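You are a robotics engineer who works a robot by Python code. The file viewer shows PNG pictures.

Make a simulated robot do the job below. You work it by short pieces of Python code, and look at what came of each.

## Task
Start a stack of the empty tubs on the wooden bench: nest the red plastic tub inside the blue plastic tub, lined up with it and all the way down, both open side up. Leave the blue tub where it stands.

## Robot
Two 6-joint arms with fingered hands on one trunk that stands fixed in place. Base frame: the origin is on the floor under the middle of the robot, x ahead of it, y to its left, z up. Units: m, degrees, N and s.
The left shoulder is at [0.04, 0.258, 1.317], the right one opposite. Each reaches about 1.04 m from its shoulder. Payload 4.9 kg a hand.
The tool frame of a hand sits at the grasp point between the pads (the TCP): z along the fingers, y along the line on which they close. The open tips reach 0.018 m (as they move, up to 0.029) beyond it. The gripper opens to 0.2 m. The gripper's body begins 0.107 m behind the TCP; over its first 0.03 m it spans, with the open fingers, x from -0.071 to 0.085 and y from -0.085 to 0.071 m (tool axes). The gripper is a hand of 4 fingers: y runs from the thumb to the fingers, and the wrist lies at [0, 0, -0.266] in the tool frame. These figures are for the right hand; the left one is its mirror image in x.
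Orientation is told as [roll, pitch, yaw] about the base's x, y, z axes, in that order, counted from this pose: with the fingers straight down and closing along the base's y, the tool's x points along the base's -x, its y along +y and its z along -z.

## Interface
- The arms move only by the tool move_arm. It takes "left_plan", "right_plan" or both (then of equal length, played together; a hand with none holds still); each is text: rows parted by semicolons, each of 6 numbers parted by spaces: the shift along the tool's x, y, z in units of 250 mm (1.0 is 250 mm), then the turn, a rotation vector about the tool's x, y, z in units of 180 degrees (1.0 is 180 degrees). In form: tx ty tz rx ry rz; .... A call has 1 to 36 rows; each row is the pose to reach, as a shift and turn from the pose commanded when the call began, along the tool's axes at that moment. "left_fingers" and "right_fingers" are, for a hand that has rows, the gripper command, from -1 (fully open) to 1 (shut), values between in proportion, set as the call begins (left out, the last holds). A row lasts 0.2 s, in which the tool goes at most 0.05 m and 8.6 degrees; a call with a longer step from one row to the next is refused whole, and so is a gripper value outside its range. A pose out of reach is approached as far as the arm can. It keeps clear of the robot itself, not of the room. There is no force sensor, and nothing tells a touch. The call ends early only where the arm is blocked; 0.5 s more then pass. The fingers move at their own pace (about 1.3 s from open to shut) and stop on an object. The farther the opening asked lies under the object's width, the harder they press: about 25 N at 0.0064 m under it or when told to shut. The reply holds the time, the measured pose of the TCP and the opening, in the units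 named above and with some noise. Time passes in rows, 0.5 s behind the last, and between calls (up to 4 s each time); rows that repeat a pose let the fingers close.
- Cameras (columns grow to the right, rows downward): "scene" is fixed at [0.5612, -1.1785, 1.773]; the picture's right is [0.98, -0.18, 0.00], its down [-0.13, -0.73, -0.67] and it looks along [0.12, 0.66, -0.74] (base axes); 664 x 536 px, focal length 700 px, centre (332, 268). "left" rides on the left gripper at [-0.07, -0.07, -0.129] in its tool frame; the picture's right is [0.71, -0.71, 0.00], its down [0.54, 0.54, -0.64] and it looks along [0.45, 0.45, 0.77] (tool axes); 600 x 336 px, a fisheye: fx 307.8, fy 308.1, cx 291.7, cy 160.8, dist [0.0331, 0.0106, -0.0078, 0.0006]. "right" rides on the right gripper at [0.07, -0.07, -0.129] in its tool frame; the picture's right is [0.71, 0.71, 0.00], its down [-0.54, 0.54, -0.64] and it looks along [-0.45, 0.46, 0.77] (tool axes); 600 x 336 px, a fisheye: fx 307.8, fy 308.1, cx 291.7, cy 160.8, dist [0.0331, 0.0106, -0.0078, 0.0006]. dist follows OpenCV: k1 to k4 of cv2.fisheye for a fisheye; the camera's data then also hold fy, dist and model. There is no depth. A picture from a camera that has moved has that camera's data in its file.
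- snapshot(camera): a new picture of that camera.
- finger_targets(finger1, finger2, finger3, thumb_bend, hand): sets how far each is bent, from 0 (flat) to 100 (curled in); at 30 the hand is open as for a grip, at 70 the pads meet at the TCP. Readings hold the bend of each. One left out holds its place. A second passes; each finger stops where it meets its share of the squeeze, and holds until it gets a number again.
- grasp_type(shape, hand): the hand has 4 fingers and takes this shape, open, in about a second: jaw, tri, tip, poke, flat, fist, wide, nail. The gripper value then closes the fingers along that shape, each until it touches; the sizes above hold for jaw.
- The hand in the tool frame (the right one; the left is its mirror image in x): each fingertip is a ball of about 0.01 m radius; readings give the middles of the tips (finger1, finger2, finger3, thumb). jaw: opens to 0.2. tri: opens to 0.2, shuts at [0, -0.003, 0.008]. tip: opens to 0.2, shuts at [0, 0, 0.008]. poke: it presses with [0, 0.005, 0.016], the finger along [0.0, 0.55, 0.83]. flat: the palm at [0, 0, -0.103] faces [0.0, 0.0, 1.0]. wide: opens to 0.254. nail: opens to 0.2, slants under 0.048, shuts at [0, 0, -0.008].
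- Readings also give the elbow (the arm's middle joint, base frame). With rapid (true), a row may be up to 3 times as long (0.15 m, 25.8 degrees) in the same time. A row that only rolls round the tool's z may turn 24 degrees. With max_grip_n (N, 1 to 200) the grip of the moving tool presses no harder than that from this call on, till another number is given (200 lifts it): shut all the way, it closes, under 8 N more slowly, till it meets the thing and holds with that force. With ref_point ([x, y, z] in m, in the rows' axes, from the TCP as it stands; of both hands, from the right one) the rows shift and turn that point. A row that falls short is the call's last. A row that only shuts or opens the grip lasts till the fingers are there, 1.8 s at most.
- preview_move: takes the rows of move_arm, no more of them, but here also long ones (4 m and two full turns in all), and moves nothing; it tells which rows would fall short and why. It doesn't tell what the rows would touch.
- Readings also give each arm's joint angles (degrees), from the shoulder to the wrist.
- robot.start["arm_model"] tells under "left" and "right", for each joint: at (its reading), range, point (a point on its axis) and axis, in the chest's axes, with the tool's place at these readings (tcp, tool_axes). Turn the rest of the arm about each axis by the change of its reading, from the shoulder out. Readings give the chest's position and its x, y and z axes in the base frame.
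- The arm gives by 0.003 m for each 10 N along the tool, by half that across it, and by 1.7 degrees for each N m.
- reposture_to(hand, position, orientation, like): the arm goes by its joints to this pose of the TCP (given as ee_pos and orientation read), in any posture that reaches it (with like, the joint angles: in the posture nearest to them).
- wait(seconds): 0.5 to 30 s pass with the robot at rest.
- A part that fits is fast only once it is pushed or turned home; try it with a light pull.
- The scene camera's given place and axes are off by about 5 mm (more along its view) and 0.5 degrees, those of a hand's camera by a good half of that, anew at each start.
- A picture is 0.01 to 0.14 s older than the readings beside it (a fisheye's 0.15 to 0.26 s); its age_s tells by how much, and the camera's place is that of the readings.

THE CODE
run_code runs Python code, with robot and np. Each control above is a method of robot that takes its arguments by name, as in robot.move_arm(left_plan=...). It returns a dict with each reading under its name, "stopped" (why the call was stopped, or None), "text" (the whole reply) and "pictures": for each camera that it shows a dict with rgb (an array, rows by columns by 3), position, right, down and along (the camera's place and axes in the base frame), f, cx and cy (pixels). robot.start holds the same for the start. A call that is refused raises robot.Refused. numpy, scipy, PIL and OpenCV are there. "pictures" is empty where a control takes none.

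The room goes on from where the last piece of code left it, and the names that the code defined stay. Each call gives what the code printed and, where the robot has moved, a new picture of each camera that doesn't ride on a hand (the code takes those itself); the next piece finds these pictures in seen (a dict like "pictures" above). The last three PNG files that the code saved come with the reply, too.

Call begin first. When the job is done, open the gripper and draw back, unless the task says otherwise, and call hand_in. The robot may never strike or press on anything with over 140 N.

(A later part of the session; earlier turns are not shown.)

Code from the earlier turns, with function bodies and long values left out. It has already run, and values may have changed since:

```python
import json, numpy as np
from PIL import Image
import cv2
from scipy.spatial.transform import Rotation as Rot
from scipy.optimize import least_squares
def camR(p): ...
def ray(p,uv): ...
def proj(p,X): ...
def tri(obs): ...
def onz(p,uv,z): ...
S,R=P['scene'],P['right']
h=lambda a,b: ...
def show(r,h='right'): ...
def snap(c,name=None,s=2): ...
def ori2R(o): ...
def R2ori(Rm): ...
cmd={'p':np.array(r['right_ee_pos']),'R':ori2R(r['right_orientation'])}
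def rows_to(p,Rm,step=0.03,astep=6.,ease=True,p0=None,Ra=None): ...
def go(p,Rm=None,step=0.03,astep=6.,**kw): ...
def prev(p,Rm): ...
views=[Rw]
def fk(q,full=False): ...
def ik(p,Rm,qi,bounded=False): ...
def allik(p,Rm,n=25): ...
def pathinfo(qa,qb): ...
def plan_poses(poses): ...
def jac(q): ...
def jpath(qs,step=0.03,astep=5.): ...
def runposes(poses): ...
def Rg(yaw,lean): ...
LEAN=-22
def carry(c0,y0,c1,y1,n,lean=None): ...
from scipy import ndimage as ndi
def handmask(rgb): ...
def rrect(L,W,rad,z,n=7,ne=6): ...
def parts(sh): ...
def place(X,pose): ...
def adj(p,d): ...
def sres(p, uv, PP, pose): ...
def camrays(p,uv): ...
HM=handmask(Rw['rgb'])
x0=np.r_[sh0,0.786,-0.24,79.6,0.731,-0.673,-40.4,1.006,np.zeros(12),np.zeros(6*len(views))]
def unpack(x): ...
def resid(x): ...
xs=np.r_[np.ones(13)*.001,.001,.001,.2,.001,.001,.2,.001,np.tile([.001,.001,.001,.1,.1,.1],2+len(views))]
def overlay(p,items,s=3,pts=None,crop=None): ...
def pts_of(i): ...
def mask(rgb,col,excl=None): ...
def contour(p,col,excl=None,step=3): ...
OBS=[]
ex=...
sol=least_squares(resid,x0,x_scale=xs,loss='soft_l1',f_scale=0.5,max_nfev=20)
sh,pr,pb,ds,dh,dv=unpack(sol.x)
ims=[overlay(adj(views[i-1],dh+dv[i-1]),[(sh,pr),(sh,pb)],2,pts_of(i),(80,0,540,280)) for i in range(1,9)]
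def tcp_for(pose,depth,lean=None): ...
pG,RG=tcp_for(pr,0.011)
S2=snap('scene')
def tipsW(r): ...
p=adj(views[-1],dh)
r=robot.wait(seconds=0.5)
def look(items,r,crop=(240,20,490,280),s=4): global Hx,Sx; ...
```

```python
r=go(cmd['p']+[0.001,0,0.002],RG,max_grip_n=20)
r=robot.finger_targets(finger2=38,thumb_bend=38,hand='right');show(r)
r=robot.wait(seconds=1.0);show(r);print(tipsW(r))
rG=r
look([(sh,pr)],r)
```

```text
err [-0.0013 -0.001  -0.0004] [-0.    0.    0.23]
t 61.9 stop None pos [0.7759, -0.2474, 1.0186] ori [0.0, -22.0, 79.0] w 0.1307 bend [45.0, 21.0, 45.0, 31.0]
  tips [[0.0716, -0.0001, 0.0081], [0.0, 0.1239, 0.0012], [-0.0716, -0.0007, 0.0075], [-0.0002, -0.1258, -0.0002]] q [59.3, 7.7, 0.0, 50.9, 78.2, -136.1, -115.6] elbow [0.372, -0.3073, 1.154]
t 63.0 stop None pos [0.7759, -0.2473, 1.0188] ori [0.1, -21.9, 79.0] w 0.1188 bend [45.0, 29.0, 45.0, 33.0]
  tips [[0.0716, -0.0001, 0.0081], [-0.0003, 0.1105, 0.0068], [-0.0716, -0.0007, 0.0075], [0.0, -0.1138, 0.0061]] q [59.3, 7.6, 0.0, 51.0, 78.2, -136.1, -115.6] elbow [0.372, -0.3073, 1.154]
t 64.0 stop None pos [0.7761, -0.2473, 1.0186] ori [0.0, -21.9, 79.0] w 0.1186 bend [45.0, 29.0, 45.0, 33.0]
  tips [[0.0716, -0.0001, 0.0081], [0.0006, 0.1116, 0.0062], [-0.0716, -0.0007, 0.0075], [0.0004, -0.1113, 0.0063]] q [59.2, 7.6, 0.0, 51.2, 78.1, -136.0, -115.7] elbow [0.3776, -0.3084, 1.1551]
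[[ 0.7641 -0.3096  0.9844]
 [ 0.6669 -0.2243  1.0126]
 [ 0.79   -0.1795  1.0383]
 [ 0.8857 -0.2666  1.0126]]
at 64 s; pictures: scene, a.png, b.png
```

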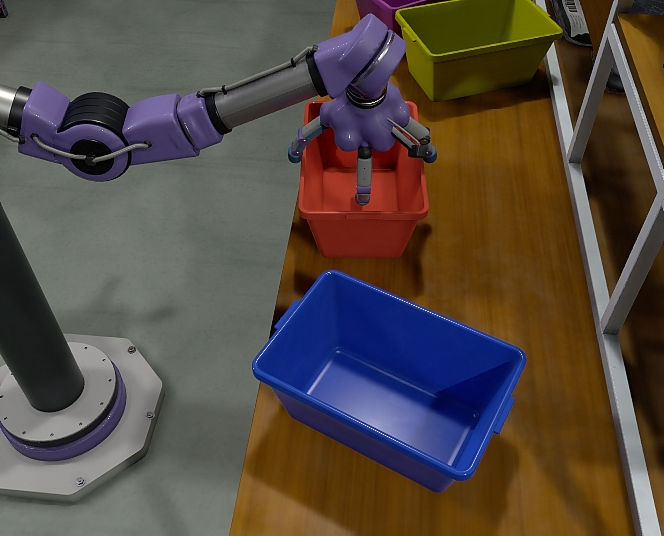

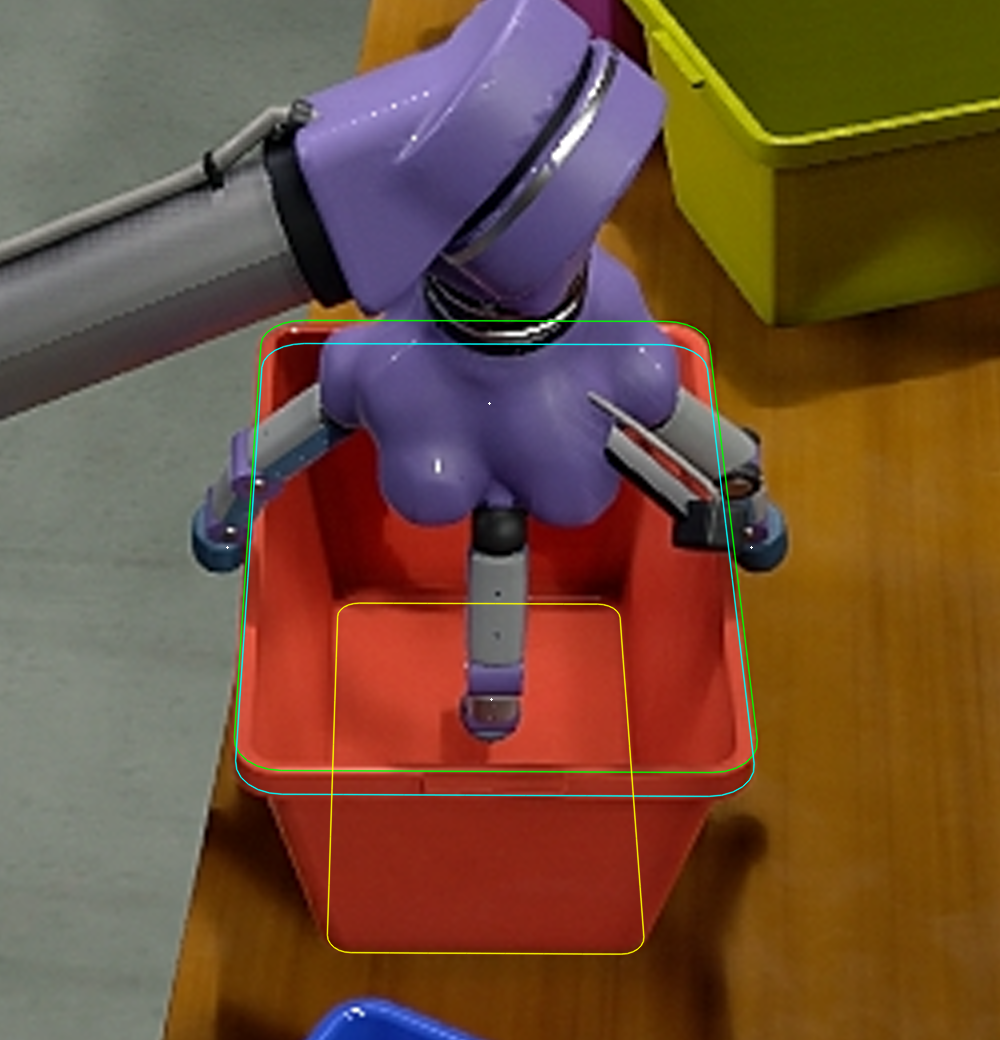

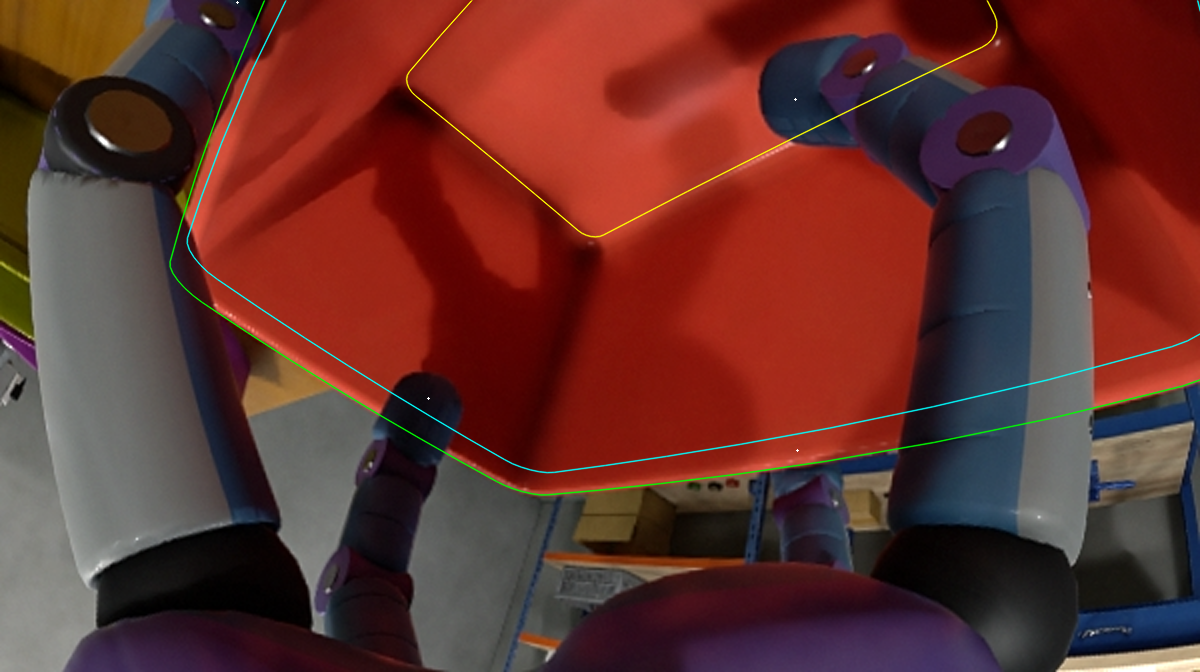

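```python
def TT(p,Rm): T=np.eye(4);T[:3,:3]=Rm;T[:3,3]=p;return T
def pose2T(ps): return TT(ps[:3],Rot.from_euler('xyz',[ps[4] if len(ps)>4 else 0,ps[5] if len(ps)>4 else 0,ps[3]],degrees=True).as_matrix())
def T2pose(T): e=Rot.from_matrix(T[:3,:3]).as_euler('xyz',degrees=True);return np.r_[T[:3,3],e[2],e[0],e[1]]
def handT(r): return TT(r['right_ee_pos'],ori2R(r['right_orientation']))
Trel=np.linalg.inv(handT(rG))@pose2T(pr)
r=go(cmd['p']+[0,0,0.02],RG,step=0.006)
r=robot.wait(seconds=0.7);show(r)
look([(sh,T2pose(handT(r)@Trel))],r)
```

```text
err [-0.0018 -0.0006  0.0004] [-0.08  0.11  0.27]
t 65.5 stop None pos [0.7754, -0.247, 1.0394] ori [0.1, -21.9, 79.0] w 0.1117 bend [45.0, 33.0, 45.0, 34.0]
  tips [[0.0716, -0.0001, 0.0081], [-0.0003, 0.1011, 0.01], [-0.0716, -0.0007, 0.0075], [-0.0001, -0.1033, 0.0088]] q [60.6, 7.7, 0.0, 51.6, 80.6, -139.3, -112.6] elbow [0.3786, -0.3073, 1.1642]
t 66.2 stop None pos [0.7751, -0.247, 1.0395] ori [0.2, -22.0, 78.9] w 0.1105 bend [45.0, 34.0, 45.0, 36.0]
  tips [[0.0716, -0.0001, 0.0081], [-0.0005, 0.0989, 0.0101], [-0.0716, -0.0007, 0.0075], [0.0006, -0.1033, 0.0083]] q [60.8, 7.7, 0.0, 51.3, 80.8, -139.5, -112.5] elbow [0.3782, -0.3082, 1.1645]
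at 66 s; pictures: scene, a.png, b.png
```

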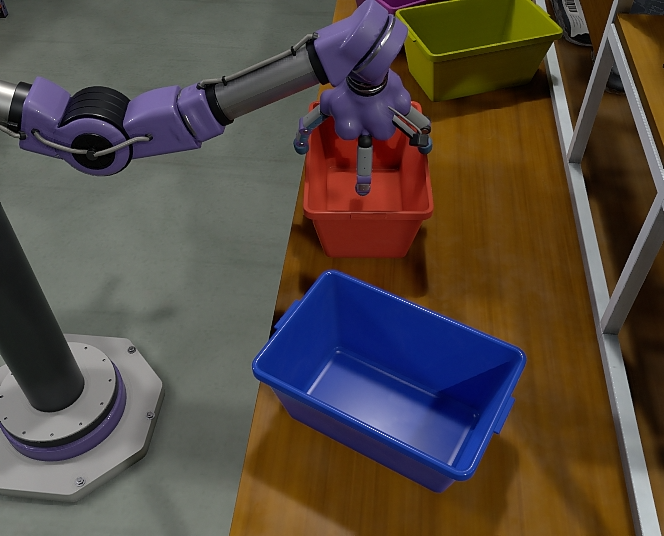

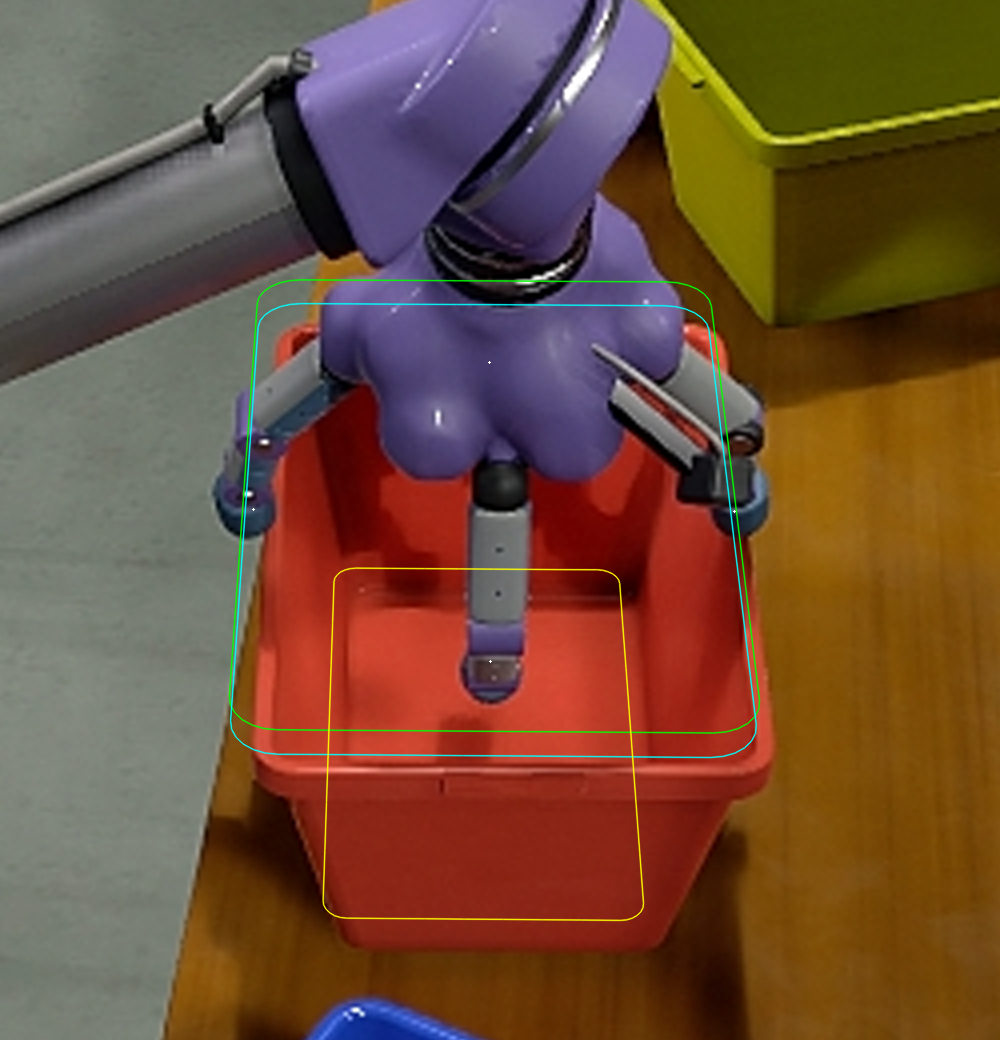

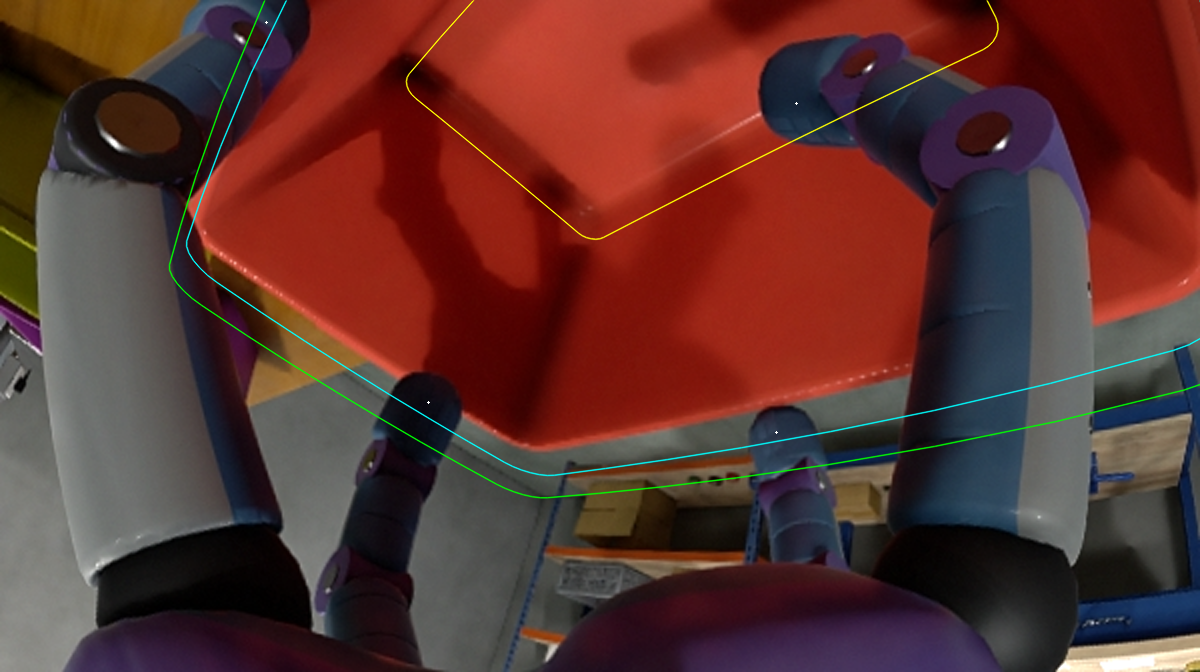

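```python
camT=dict(Hx);camT['position']=np.array([0.07,-0.07,-0.129]);C=camR(Hx)@ori2R(r['right_orientation']);camT['right'],camT['down'],camT['along']=C
print(C, (Hx['position']-r['right_ee_pos'])@ori2R(r['right_orientation']))
camT=adj(camT,dh)
def onplane(uv,ax,val):
    d=ray(camT,np.array(uv)/2-0.25);return camT['position']+d*(val-camT['position'][ax])/d[ax]
for off in [0.010,0.013]:
  print('f1 r=.0716 tip z .008: mid',onplane((985,135),1,-off),'dist',onplane((862,63),1,-off))
  print('thumb r=.103 z .008: mid',onplane((137,123),0,off),'dist',onplane((248,35),0,off))
  print('thumb r=.111 z .006: mid',onplane((128,122),0,off),'dist',onplane((217,17),0,off))
  print('thumb jaw r=.110 z .008: mid',onplane((167,130),0,off),'dist',onplane((220,8),0,off))
  print('f1 jaw r=.110 z .008: mid',onplane((1006,130),1,-off),'dist',onplane((945,8),1,-off))
Image.fromarray(Sx['rgb'][90:200,270:460]).resize((190*6,110*6),Image.LANCZOS).save('a.png')
```

```text
[[ 0.7084  0.7058  0.0002]
 [-0.5403  0.5426 -0.6432]
 [-0.454   0.4555  0.7657]] [ 0.0699 -0.0698 -0.1277]
f1 r=.0716 tip z .008: mid [ 0.0902 -0.01   -0.0562] dist [ 0.0866 -0.01   -0.0161]
thumb r=.103 z .008: mid [ 0.01   -0.0963 -0.0595] dist [ 0.01   -0.0985 -0.0202]
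thumb r=.111 z .006: mid [ 0.01   -0.0972 -0.0605] dist [ 0.01   -0.1052 -0.022 ]
thumb jaw r=.110 z .008: mid [ 0.01   -0.0925 -0.0568] dist [ 0.01   -0.1068 -0.0185]
f1 jaw r=.110 z .008: mid [ 0.0929 -0.01   -0.0582] dist [ 0.1063 -0.01   -0.0191]
f1 r=.0716 tip z .008: mid [ 0.0892 -0.013  -0.0599] dist [ 0.0858 -0.013  -0.0218]
thumb r=.103 z .008: mid [ 0.013  -0.0949 -0.063 ] dist [ 0.013  -0.097  -0.0258]
thumb r=.111 z .006: mid [ 0.013  -0.0958 -0.0639] dist [ 0.013  -0.1034 -0.0274]
thumb jaw r=.110 z .008: mid [ 0.013  -0.0913 -0.0605] dist [ 0.013  -0.1049 -0.0241]
f1 jaw r=.110 z .008: mid [ 0.0917 -0.013  -0.0618] dist [ 0.1045 -0.013  -0.0247]
at 66 s; pictures: a.png
```

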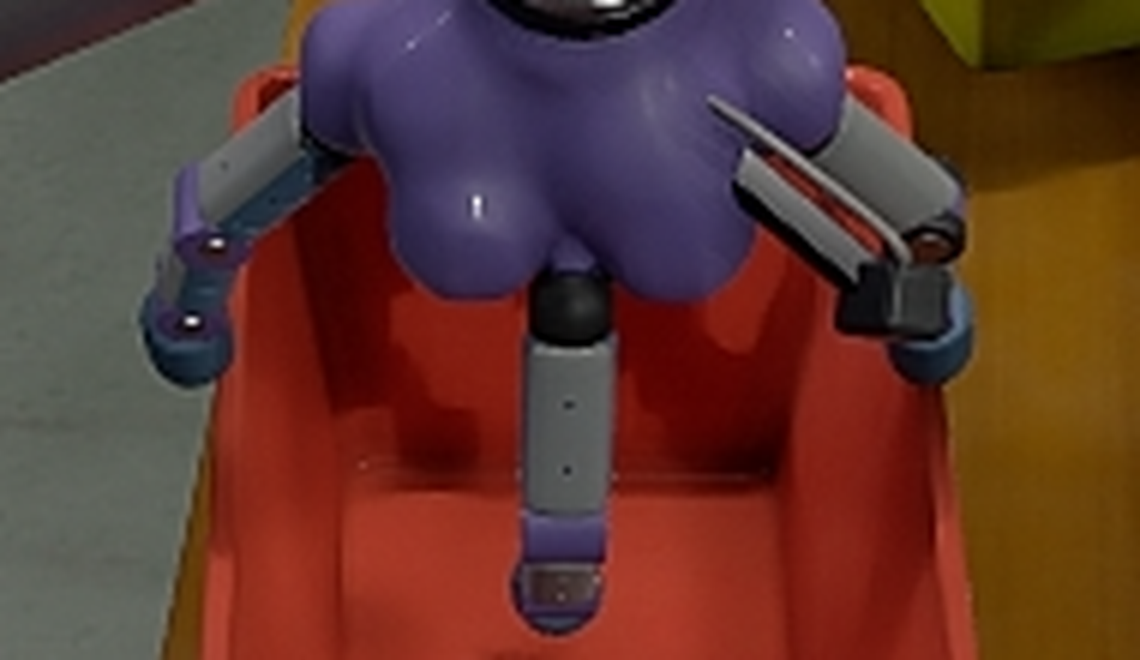

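```python
r=go(cmd['p']+[0,0,0.008],RG,step=0.006)
r=robot.finger_targets(finger2=18,thumb_bend=18,hand='right')
r=go(cmd['p']+[0,0,0.04],RG,step=0.015)
r=robot.wait(seconds=0.5)
def allcontour(p,col,step=2):
    # all outline pieces, not only the largest blob
    rgb=p['rgb'];a=cv2.GaussianBlur(rgb.astype(np.float32),(0,0),0.6)+2
    Rr,G,B=a[...,0],a[...,1],a[...,2]
    m=(G/Rr<0.56)&(B/Rr<0.58)&(Rr>35)&(B/G>0.58) if col=='red' else (B/Rr>1.1)&(B/G>1.4)&(B>20)
    m=ndi.binary_closing(np.pad(m,3,'edge'),iterations=2)[3:-3,3:-3]
    H,W=m.shape;out=[];ss=np.linspace(-2.5,3.5,25)
    sc=rgb.astype(float)@(np.array([1,-1.55,0.55]) if col=='red' else np.array([-0.5,-0.5,1]))
    for c in cv2.findContours(m.astype(np.uint8),cv2.RETR_EXTERNAL,cv2.CHAIN_APPROX_NONE)[0]:
        if cv2.contourArea(c)<300: continue
        c=c[:,0].astype(float)
        cs=ndi.gaussian_filter1d(c,2.0,axis=0,mode='wrap');t=np.roll(cs,-1,0)-np.roll(cs,1,0);t/=np.linalg.norm(t,axis=1)[:,None]+1e-9
        nr=np.c_[t[:,1],-t[:,0]]
        if ndi.map_coordinates(m.astype(float),(cs+3*nr).T[::-1],order=1).mean()>0.5: nr=-nr
        for x,n in zip(cs[::step],nr[::step]):
            if not(5<x[0]<W-6 and 5<x[1]<H-6): continue
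            v=ndi.map_coordinates(sc,(x+np.outer(ss,n)).T[::-1],order=1);ci,co=v[:3].mean(),v[-3:].mean()
            if ci-co<15: continue
            out.append(x+n*(ss[-1]-np.clip((v-ci)/(co-ci),0,1).mean()*(ss[-1]-ss[0])))
    return np.array(out).reshape(-1,2)
def fitpose(pics,col,p0,free=(0,1,2,3,4,5),gate=(14,5,2)):
    PP=parts(sh);p0=np.r_[p0,0,0][:6].astype(float);obs=[];free=list(free)
    for p in pics:
        uv=allcontour(p,col)
        if len(uv): obs.append((adj(p,dh if p.get('model')=='fisheye' else ds),camrays(p,uv)))
    ps=p0.copy()
    for g in gate:
        ob=[(p,ry[np.abs(sres(p,ry,PP,ps))<g]) for p,ry in obs]
        def f(x):
            q=ps.copy();q[free]=x
            return np.concatenate([sres(p,ry,PP,q) for p,ry in ob if len(ry)]+[(q-p0)/np.r_[.02,.02,.02,5,5,5]])
        s=least_squares(f,ps[free],x_scale=np.r_[.001,.001,.001,.2,.2,.2][free],loss='cauchy',f_scale=g/4,max_nfev=25);ps[free]=s.x
    print(col,'pose',ps,'n',[len(o[1]) for o in ob],'med %.2f'%np.median(np.abs(s.fun)));return ps
Hx=snap('right');Sx=snap('scene')
pr2=fitpose([Hx,Sx],'red',np.array(pr)+[0.007,0,0,0])
pr2=fitpose([Hx,Sx],'red',np.r_[pr2[:2],pr[2],pr2[3]],free=(0,1,3))
look([(sh,pr2)],r)
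```

```text
err [-0.0004 -0.0015 -0.0016] [-0.08  0.11  0.27]
t 67.0 stop None pos [0.7768, -0.2479, 1.0454] ori [0.1, -21.9, 79.0] w 0.1098 bend [45.0, 36.0, 45.0, 36.0]
  tips [[0.0716, -0.0001, 0.0081], [0.0011, 0.0932, 0.0107], [-0.0716, -0.0007, 0.0075], [0.0001, -0.1018, 0.0082]] q [61.4, 7.7, 0.0, 51.2, 81.3, -140.2, -111.8] elbow [0.3828, -0.305, 1.1693]
err [-0.0008 -0.0006 -0.0001] [-0.08  0.11  0.27]
t 69.4 stop None pos [0.7764, -0.247, 1.0869] ori [0.1, -21.9, 79.0] w 0.1342 bend [45.0, 18.0, 45.0, 31.0]
  tips [[0.0716, -0.0001, 0.0081], [-0.0001, 0.1277, -0.0019], [-0.0716, -0.0007, 0.0075], [-0.0003, -0.1301, -0.0032]] q [64.5, 7.7, 0.0, 51.5, 86.4, -146.7, -105.5] elbow [0.3904, -0.3075, 1.189]
red pose [ 0.7821 -0.247   1.0245 79.0618  0.155   0.1853] n [263, 182] med 0.12
red pose [ 0.7814 -0.2459  1.0234 78.765   0.      0.    ] n [263, 179] med 0.42
at 70 s; pictures: scene, a.png, b.png
```

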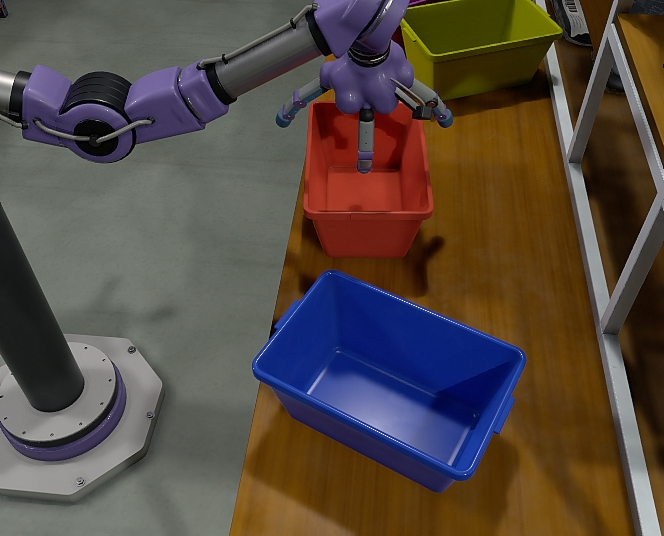

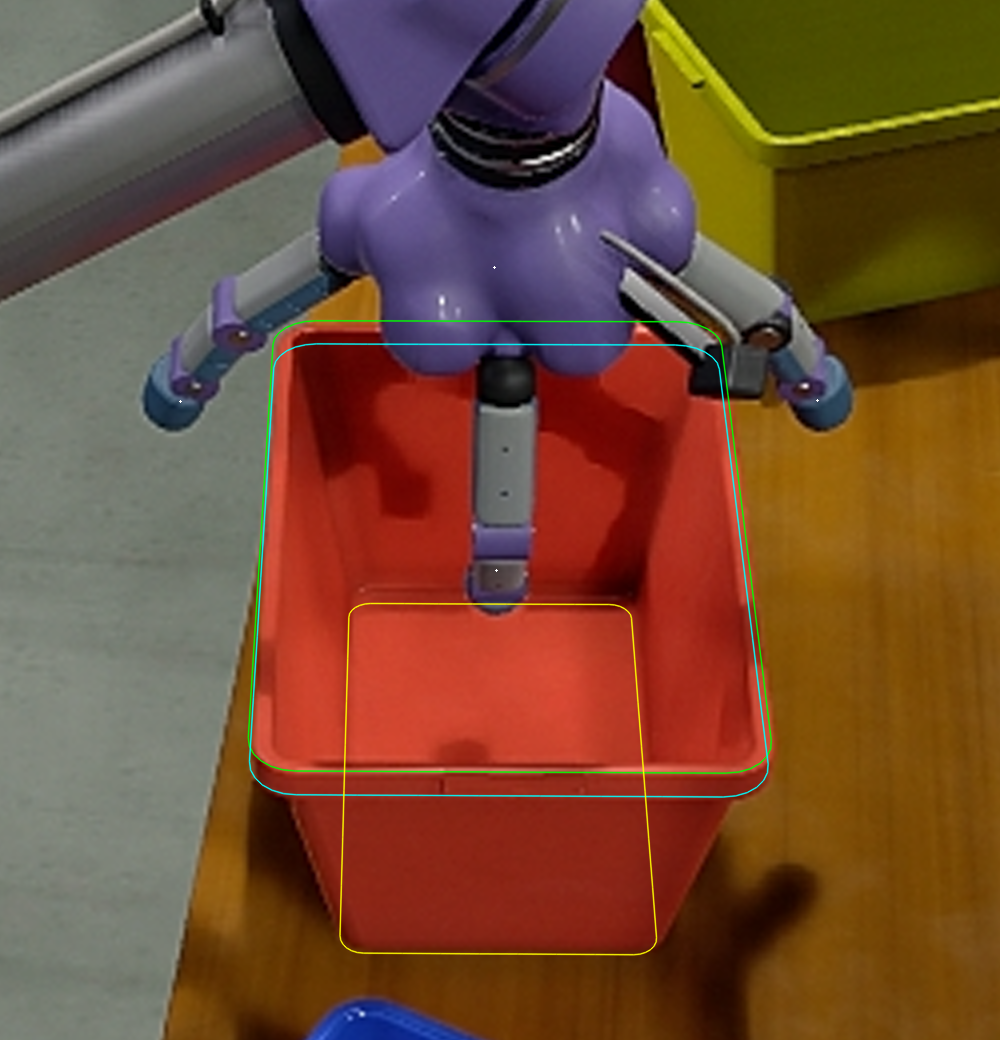

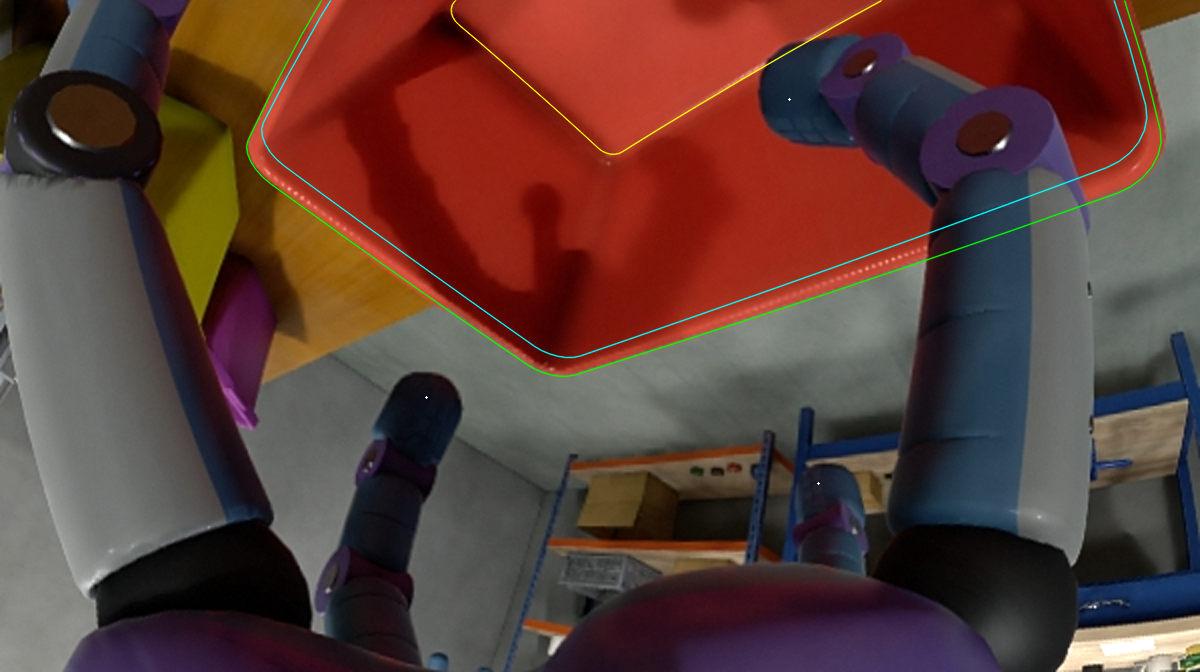

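```python
pr2=np.array([0.7818,-0.2465,1.0238,78.9])
r=go(cmd['p']+[0.005,0,0.03],RG,step=0.015)
def hold(n=4,**kw):
    r=robot.move_arm(right_plan='; '.join(['0 0 0 0 0 0']*n),**kw);show(r);return r
r=hold(5,right_fingers=-0.74,max_grip_n=200)
print(r['right_shape'],tipsW(r))
look([(sh,pr2)],r)
```

```text
err [-0.0021 -0.0024  0.0001] [-0.08  0.11  0.27]
t 71.0 stop None pos [0.7801, -0.2488, 1.1171] ori [0.1, -21.9, 79.0] w 0.1342 bend [45.0, 18.0, 45.0, 31.0]
  tips [[0.0716, -0.0001, 0.0081], [-0.0001, 0.1277, -0.0019], [-0.0716, -0.0007, 0.0075], [-0.0003, -0.1301, -0.0032]] q [68.3, 7.5, 0.0, 48.8, 88.2, -149.3, -103.1] elbow [0.3972, -0.3094, 1.21]
t 72.9 stop None pos [0.7805, -0.2489, 1.117] ori [0.1, -21.9, 79.0] w 0.2185 bend [23.0, 24.0, 23.0, 22.0]
  tips [[0.1197, 0.0, 0.0018], [0.0, 0.12, 0.0025], [-0.1201, -0.0002, 0.0021], [-0.0004, -0.1199, 0.0013]] q [68.3, 7.5, 0.0, 48.6, 88.1, -149.1, -103.3] elbow [0.3965, -0.3066, 1.2115]
wide [[ 0.7594 -0.3573  1.0707]
 [ 0.6629 -0.2252  1.1149]
 [ 0.8021 -0.1388  1.1598]
 [ 0.8984 -0.2709  1.1157]]
at 73 s; pictures: scene, a.png, b.png
```

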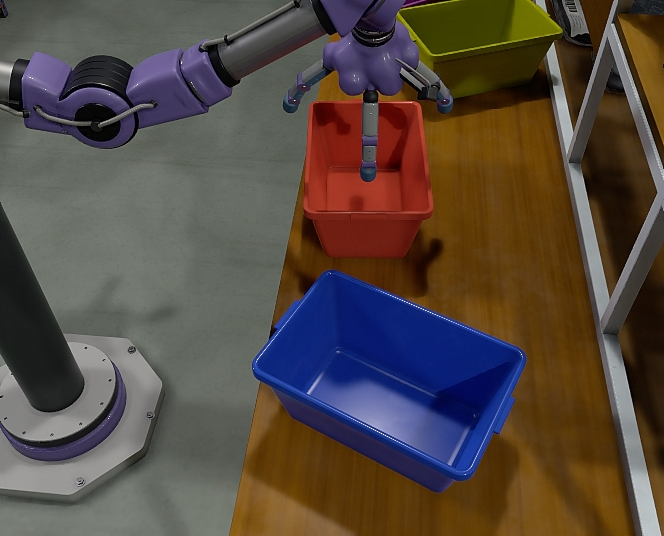

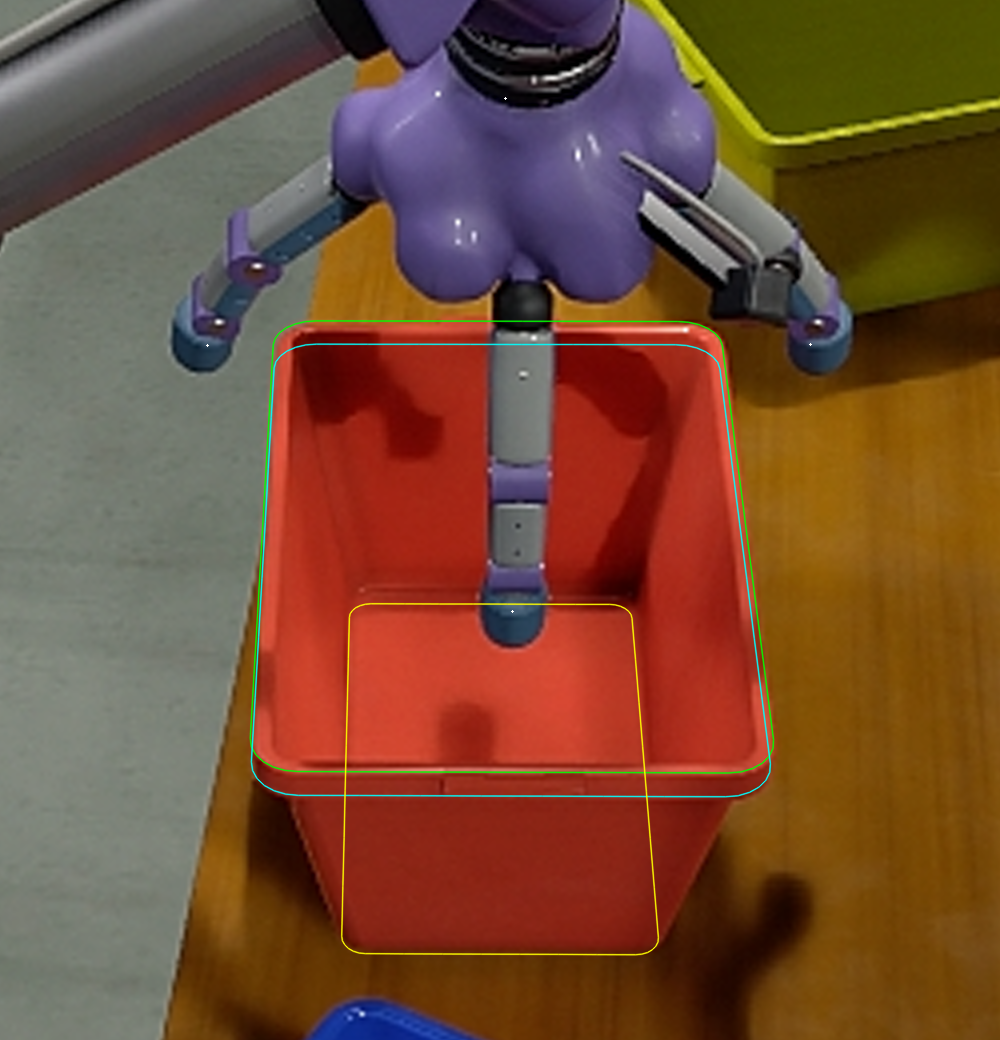

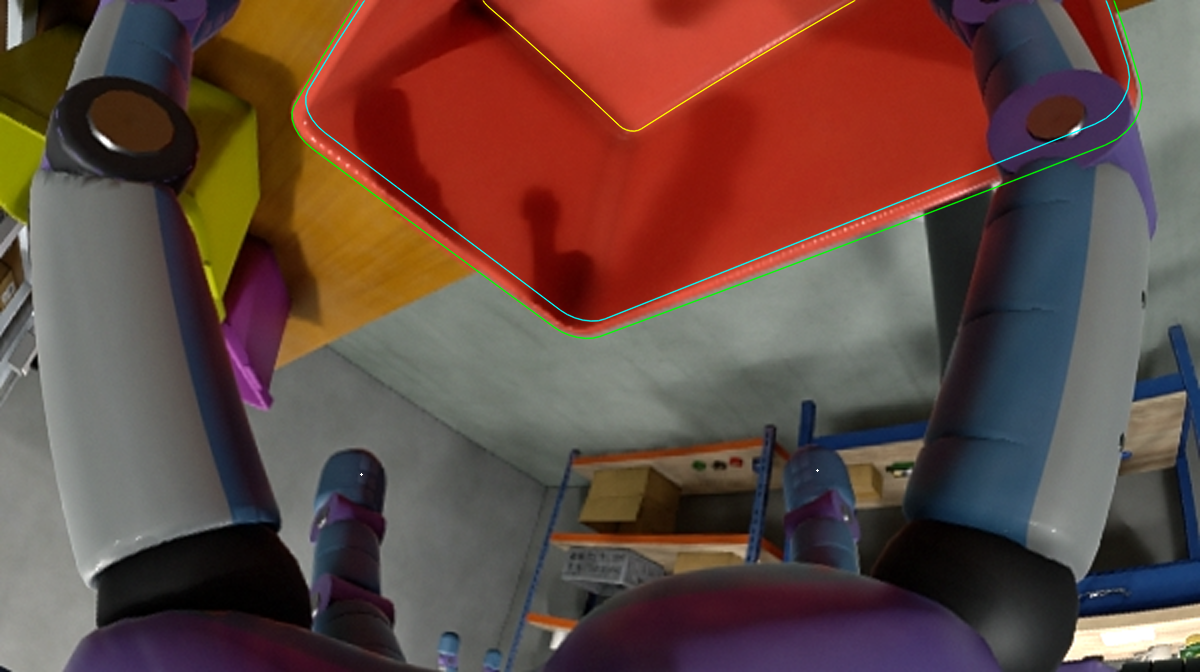

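```python
pG,RG=tcp_for(pr2,0.007);pG=pG+[0.0008,0.003,0]
r=go(pG+[0,0,0.02],RG,step=0.02)
r=go(pG,RG,step=0.008);print(tipsW(r))
r=hold(8,right_fingers=-0.3);print(tipsW(r))
r=hold(4)
def rel(r,guess):
    global Hx,Sx
    Hx=snap('right');Sx=snap('scene');ps=fitpose([Hx,Sx],'red',guess);T=np.linalg.inv(handT(r))@pose2T(ps)
    print('  rel',T[:3,3],Rot.from_matrix(T[:3,:3]).as_euler('xyz',degrees=True).round(1));return ps,T
ps,Trel=rel(r,pr2)
r=go(cmd['p']+[0,0,0.006],RG,step=0.002);r=hold(2)
ps,T1=rel(r,ps+[0,0,0.003,0,0,0])
look([(sh,ps)],r)
```

```text
err [-0.0009 -0.0015 -0.0015] [0.04 0.18 0.07]
t 74.5 stop None pos [0.7813, -0.2468, 1.0399] ori [0.2, -22.0, 78.9] w 0.2185 bend [23.0, 24.0, 23.0, 22.0]
  tips [[0.1197, 0.0, 0.0018], [0.0, 0.12, 0.0025], [-0.1201, -0.0002, 0.0021], [-0.0004, -0.1199, 0.0013]] q [62.2, 7.5, 0.0, 48.9, 79.1, -137.7, -114.3] elbow [0.3842, -0.3088, 1.1749]
err [-0.0017 -0.0001 -0.0015] [0.04 0.18 0.07]
t 75.6 stop None pos [0.7805, -0.2454, 1.0199] ori [0.2, -22.0, 78.9] w 0.2185 bend [23.0, 24.0, 23.0, 22.0]
  tips [[0.1197, 0.0, 0.0018], [0.0, 0.12, 0.0025], [-0.1201, -0.0002, 0.0021], [-0.0004, -0.1199, 0.0013]] q [60.6, 7.4, 0.0, 48.8, 77.0, -134.9, -116.9] elbow [0.3785, -0.3067, 1.1628]
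[[ 0.7593 -0.3536  0.9734]
 [ 0.6629 -0.2215  1.018 ]
 [ 0.8023 -0.1354  1.0629]
 [ 0.8983 -0.2675  1.0185]]
t 78.1 stop None pos [0.78, -0.2465, 1.0223] ori [0.0, -22.0, 79.1] w 0.1772 bend [40.0, 29.0, 40.0, 33.0]
  tips [[0.0828, 0.0005, 0.0093], [0.0007, 0.1116, 0.0073], [-0.0827, -0.0004, 0.0097], [-0.0005, -0.1106, 0.0065]] q [60.5, 7.5, 0.0, 49.2, 77.0, -135.0, -116.7] elbow [0.3768, -0.3073, 1.1622]
[[ 0.7657 -0.3184  0.9827]
 [ 0.6708 -0.2233  1.0153]
 [ 0.7956 -0.1677  1.0443]
 [ 0.8892 -0.2646  1.0165]]
t 79.4 stop None pos [0.7808, -0.2457, 1.022] ori [-0.2, -22.0, 79.1] w 0.1565 bend [51.0, 29.0, 51.0, 32.0]
  tips [[0.0572, -0.0004, 0.0094], [0.0, 0.1109, 0.0071], [-0.0573, -0.0002, 0.0094], [0.0004, -0.1093, 0.0086]] q [60.5, 7.5, 0.0, 49.3, 77.1, -135.0, -116.7] elbow [0.3768, -0.3073, 1.1622]
red pose [ 0.7791 -0.243   1.0227 79.2197  0.1645  0.1168] n [203, 128] med 0.17
  rel [-0.0024  0.0022  0.0002] [-179.6  -22.1  179.8]
err [-0.0024 -0.0001 -0.001 ] [-0.08  0.11  0.14]
t 80.9 stop None pos [0.7798, -0.2454, 1.0264] ori [0.1, -21.9, 79.0] w 0.1548 bend [49.0, 30.0, 49.0, 34.0]
  tips [[0.062, 0.0004, 0.0078], [0.0003, 0.1101, 0.0051], [-0.0627, 0.0, 0.0074], [0.0004, -0.1071, 0.006]] q [61.0, 7.5, 0.0, 49.1, 77.6, -135.8, -116.0] elbow [0.3778, -0.3055, 1.1653]
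t 81.8 stop None pos [0.78, -0.2454, 1.0266] ori [0.0, -21.9, 79.1] w 0.1703 bend [40.0, 29.0, 40.0, 34.0]
  tips [[0.0851, 0.0004, 0.0092], [0.0003, 0.1101, 0.0051], [-0.0846, -0.0001, 0.008], [0.0003, -0.109, 0.006]] q [60.9, 7.5, 0.0, 49.2, 77.5, -135.7, -116.1] elbow [0.3819, -0.3057, 1.1656]
red pose [ 0.7784 -0.2453  1.0266 79.2826  2.2549  0.0765] n [238, 133] med 0.16
  rel [ 0.0002  0.0015 -0.    ] [-177.7  -22.   179.8]
at 82 s; pictures: scene, a.png, b.png
```

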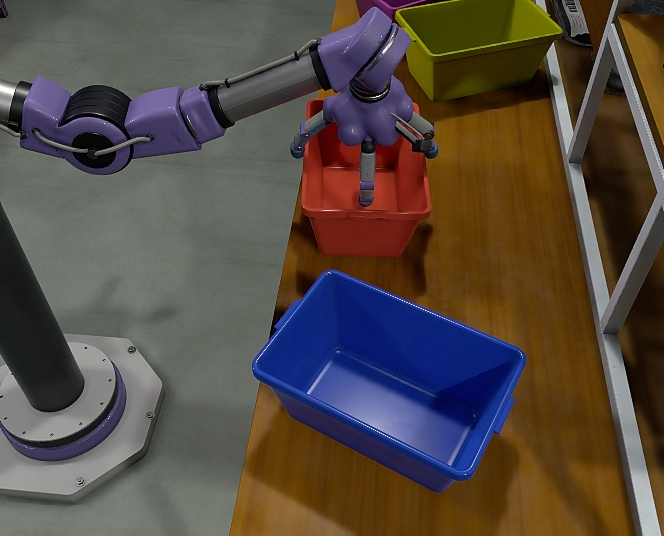

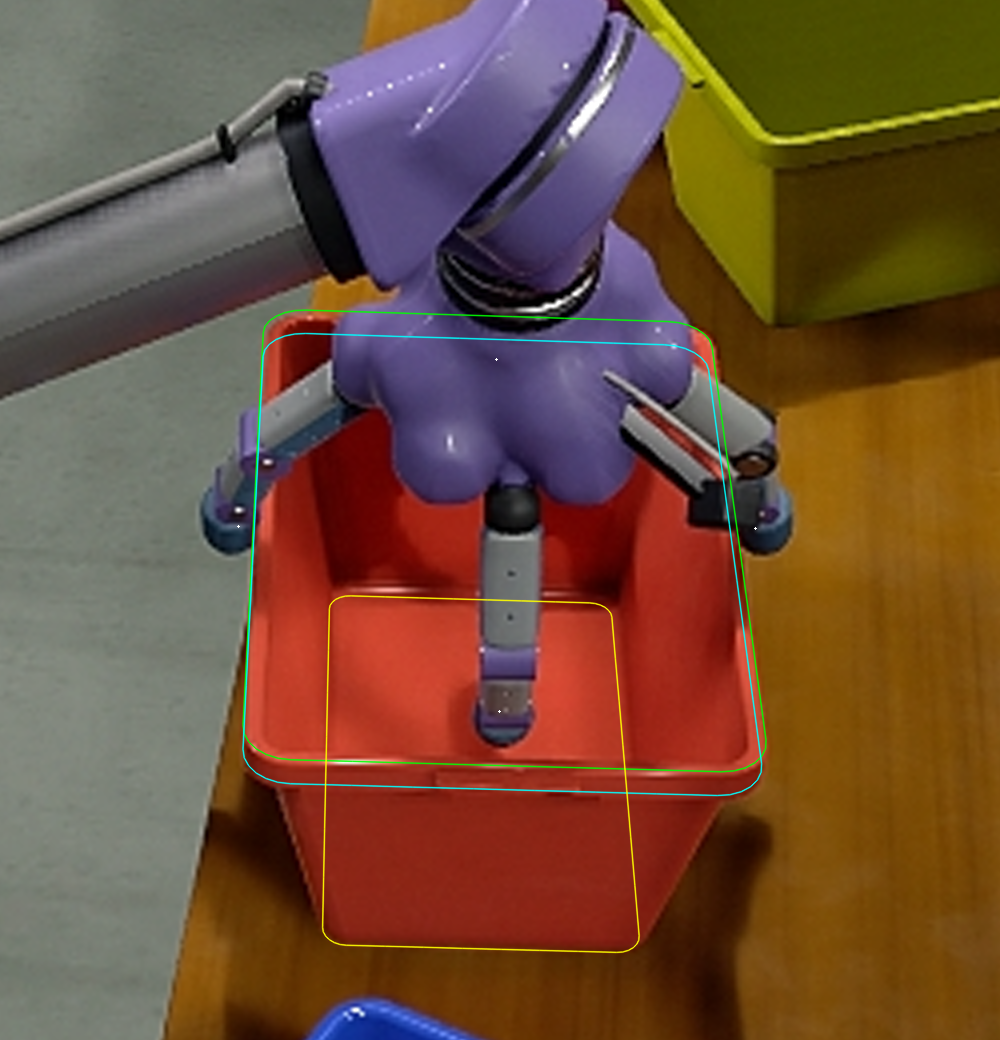

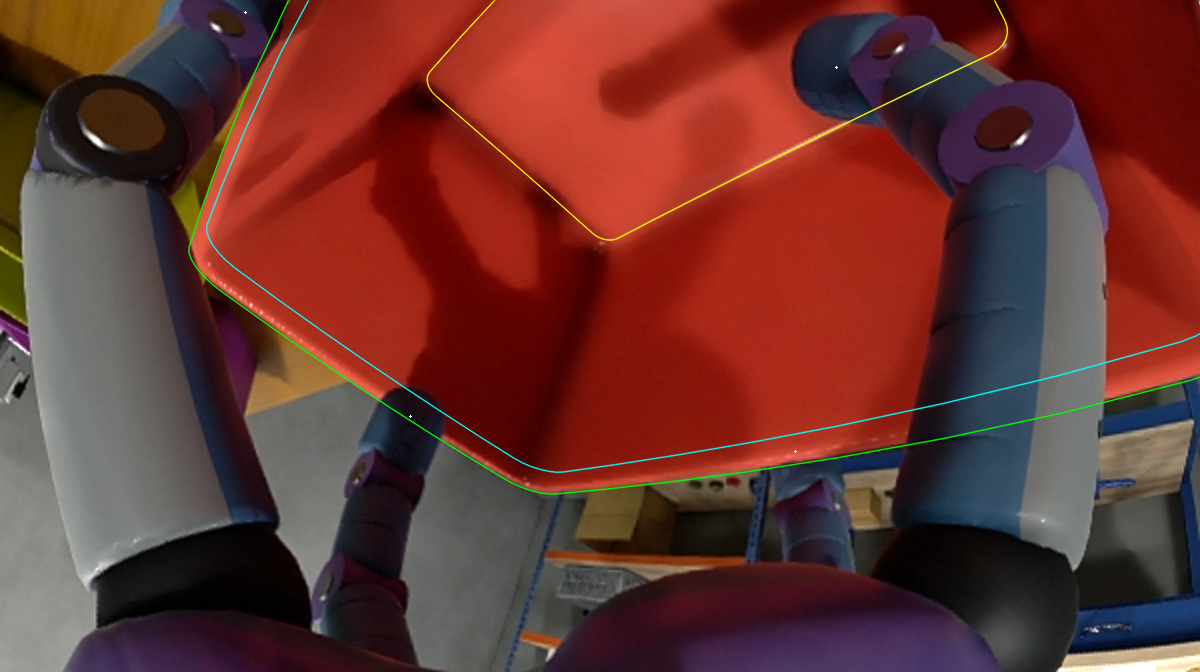

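```python
r=go(pG,RG,step=0.002)
r=hold(6,right_fingers=-0.74)
ps,T1=rel(r,np.r_[pr2,0,0])
pr2=np.r_[ps[:2],1.0235,ps[3]]
pG,RG=tcp_for(pr2,0.009);pG=pG+[0.0015,0.002,0]
r=go(pG,RG,step=0.004);print(tipsW(r))
r=hold(10,right_fingers=1.0);print(tipsW(r))
r=hold(5)
ps,Trel=rel(r,pr2)
r=go(cmd['p']+[0,0,0.006],RG,step=0.002);r=hold(2)
ps,T1=rel(r,ps+[0,0,0.003,0,0,0])
look([(sh,ps)],r)
```

```text
err [-0.0005 -0.0007  0.0024] [ 0.01 -0.47  0.11]
t 83.3 stop None pos [0.7817, -0.246, 1.0238] ori [-0.5, -22.1, 79.2] w 0.1713 bend [40.0, 29.0, 40.0, 34.0]
  tips [[0.0851, 0.0004, 0.0092], [0.0005, 0.1113, 0.0048], [-0.0843, -0.0004, 0.0083], [0.0003, -0.1076, 0.0055]] q [60.6, 7.5, 0.0, 49.4, 77.0, -134.8, -116.9] elbow [0.3771, -0.3064, 1.1645]
t 85.7 stop None pos [0.781, -0.245, 1.0211] ori [0.1, -21.9, 78.9] w 0.2222 bend [23.0, 23.0, 23.0, 0.0]
  tips [[0.1197, -0.0001, 0.002], [0.0003, 0.1215, 0.0012], [-0.1198, -0.0003, 0.0023], [0.0008, -0.1207, 0.0022]] q [60.6, 7.4, 0.0, 48.9, 77.0, -135.0, -116.8] elbow [0.3816, -0.3073, 1.1613]
red pose [ 0.7781 -0.2441  1.0232 78.989   0.0958  0.1156] n [235, 129] med 0.14
  rel [-0.0011  0.003  -0.0018] [-180.   -22.   179.9]
err [-0.0014 -0.0015  0.0002] [-0.08  0.11  0.05]
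t 86.4 stop None pos [0.7779, -0.2455, 1.0193] ori [0.1, -21.9, 79.0] w 0.2222 bend [23.0, 23.0, 23.0, 0.0]
  tips [[0.1197, -0.0001, 0.002], [0.0003, 0.1215, 0.0012], [-0.1198, -0.0003, 0.0023], [0.0008, -0.1207, 0.0022]] q [59.9, 7.4, 0.0, 50.0, 77.3, -135.3, -116.3] elbow [0.375, -0.3055, 1.1599]
[[ 0.7569 -0.3538  0.9728]
 [ 0.6586 -0.2222  1.0183]
 [ 0.7996 -0.1356  1.0618]
 [ 0.8964 -0.2684  1.0168]]
t 89.7 stop None pos [0.7778, -0.2453, 1.019] ori [0.1, -21.9, 78.9] w 0.1761 bend [41.0, 27.0, 42.0, 32.0]
  tips [[0.0818, -0.0002, 0.0077], [0.0002, 0.1144, 0.006], [-0.0808, -0.0007, 0.0085], [-0.0003, -0.1151, 0.0047]] q [59.9, 7.4, 0.0, 49.9, 77.3, -135.3, -116.3] elbow [0.3788, -0.3065, 1.1617]
[[ 0.7639 -0.317   0.9813]
 [ 0.6659 -0.2213  1.0135]
 [ 0.7935 -0.1688  1.0412]
 [ 0.8911 -0.2654  1.0146]]
t 91.3 stop None pos [0.7779, -0.2454, 1.0191] ori [0.1, -21.9, 78.9] w 0.1561 bend [50.0, 27.0, 51.0, 33.0]
  tips [[0.0585, -0.0001, 0.0085], [0.0002, 0.1144, 0.006], [-0.0585, 0.0002, 0.0076], [-0.0003, -0.1151, 0.0047]] q [59.9, 7.4, 0.0, 50.0, 77.3, -135.3, -116.3] elbow [0.3786, -0.3076, 1.1616]
red pose [ 0.7774 -0.244   1.0234 79.3366  0.1313  0.138 ] n [211, 136] med 0.20
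  rel [-0.0028  0.0007 -0.0035] [-179.8  -22.   179.6]
err [-0.0008 -0.0005 -0.0019] [0.04 0.18 0.09]
t 93.6 stop None pos [0.7785, -0.2445, 1.0232] ori [0.2, -22.0, 79.0] w 0.1263 bend [64.0, 27.0, 67.0, 33.0]
  tips [[0.0228, -0.0005, 0.0078], [0.0002, 0.1144, 0.006], [-0.0173, 0.0006, 0.0091], [-0.0003, -0.1151, 0.0047]] q [60.2, 7.4, 0.0, 50.1, 78.0, -136.2, -115.5] elbow [0.3805, -0.3041, 1.1617]
t 94.6 stop None pos [0.7786, -0.2445, 1.0232] ori [0.1, -21.9, 79.0] w 0.1178 bend [69.0, 27.0, 70.0, 33.0]
  tips [[0.0106, 0.0001, 0.0087], [0.0002, 0.1144, 0.006], [-0.0065, 0.0005, 0.0096], [-0.0003, -0.1151, 0.0047]] q [60.2, 7.4, 0.0, 50.1, 78.0, -136.2, -115.5] elbow [0.3805, -0.3041, 1.1617]
red pose [ 0.7764 -0.2445  1.0243 79.4805  0.208   0.0871] n [220, 131] med 0.20
  rel [-0.      0.0022 -0.0012] [-179.7  -22.   179.5]
at 95 s; pictures: scene, a.png, b.png
```

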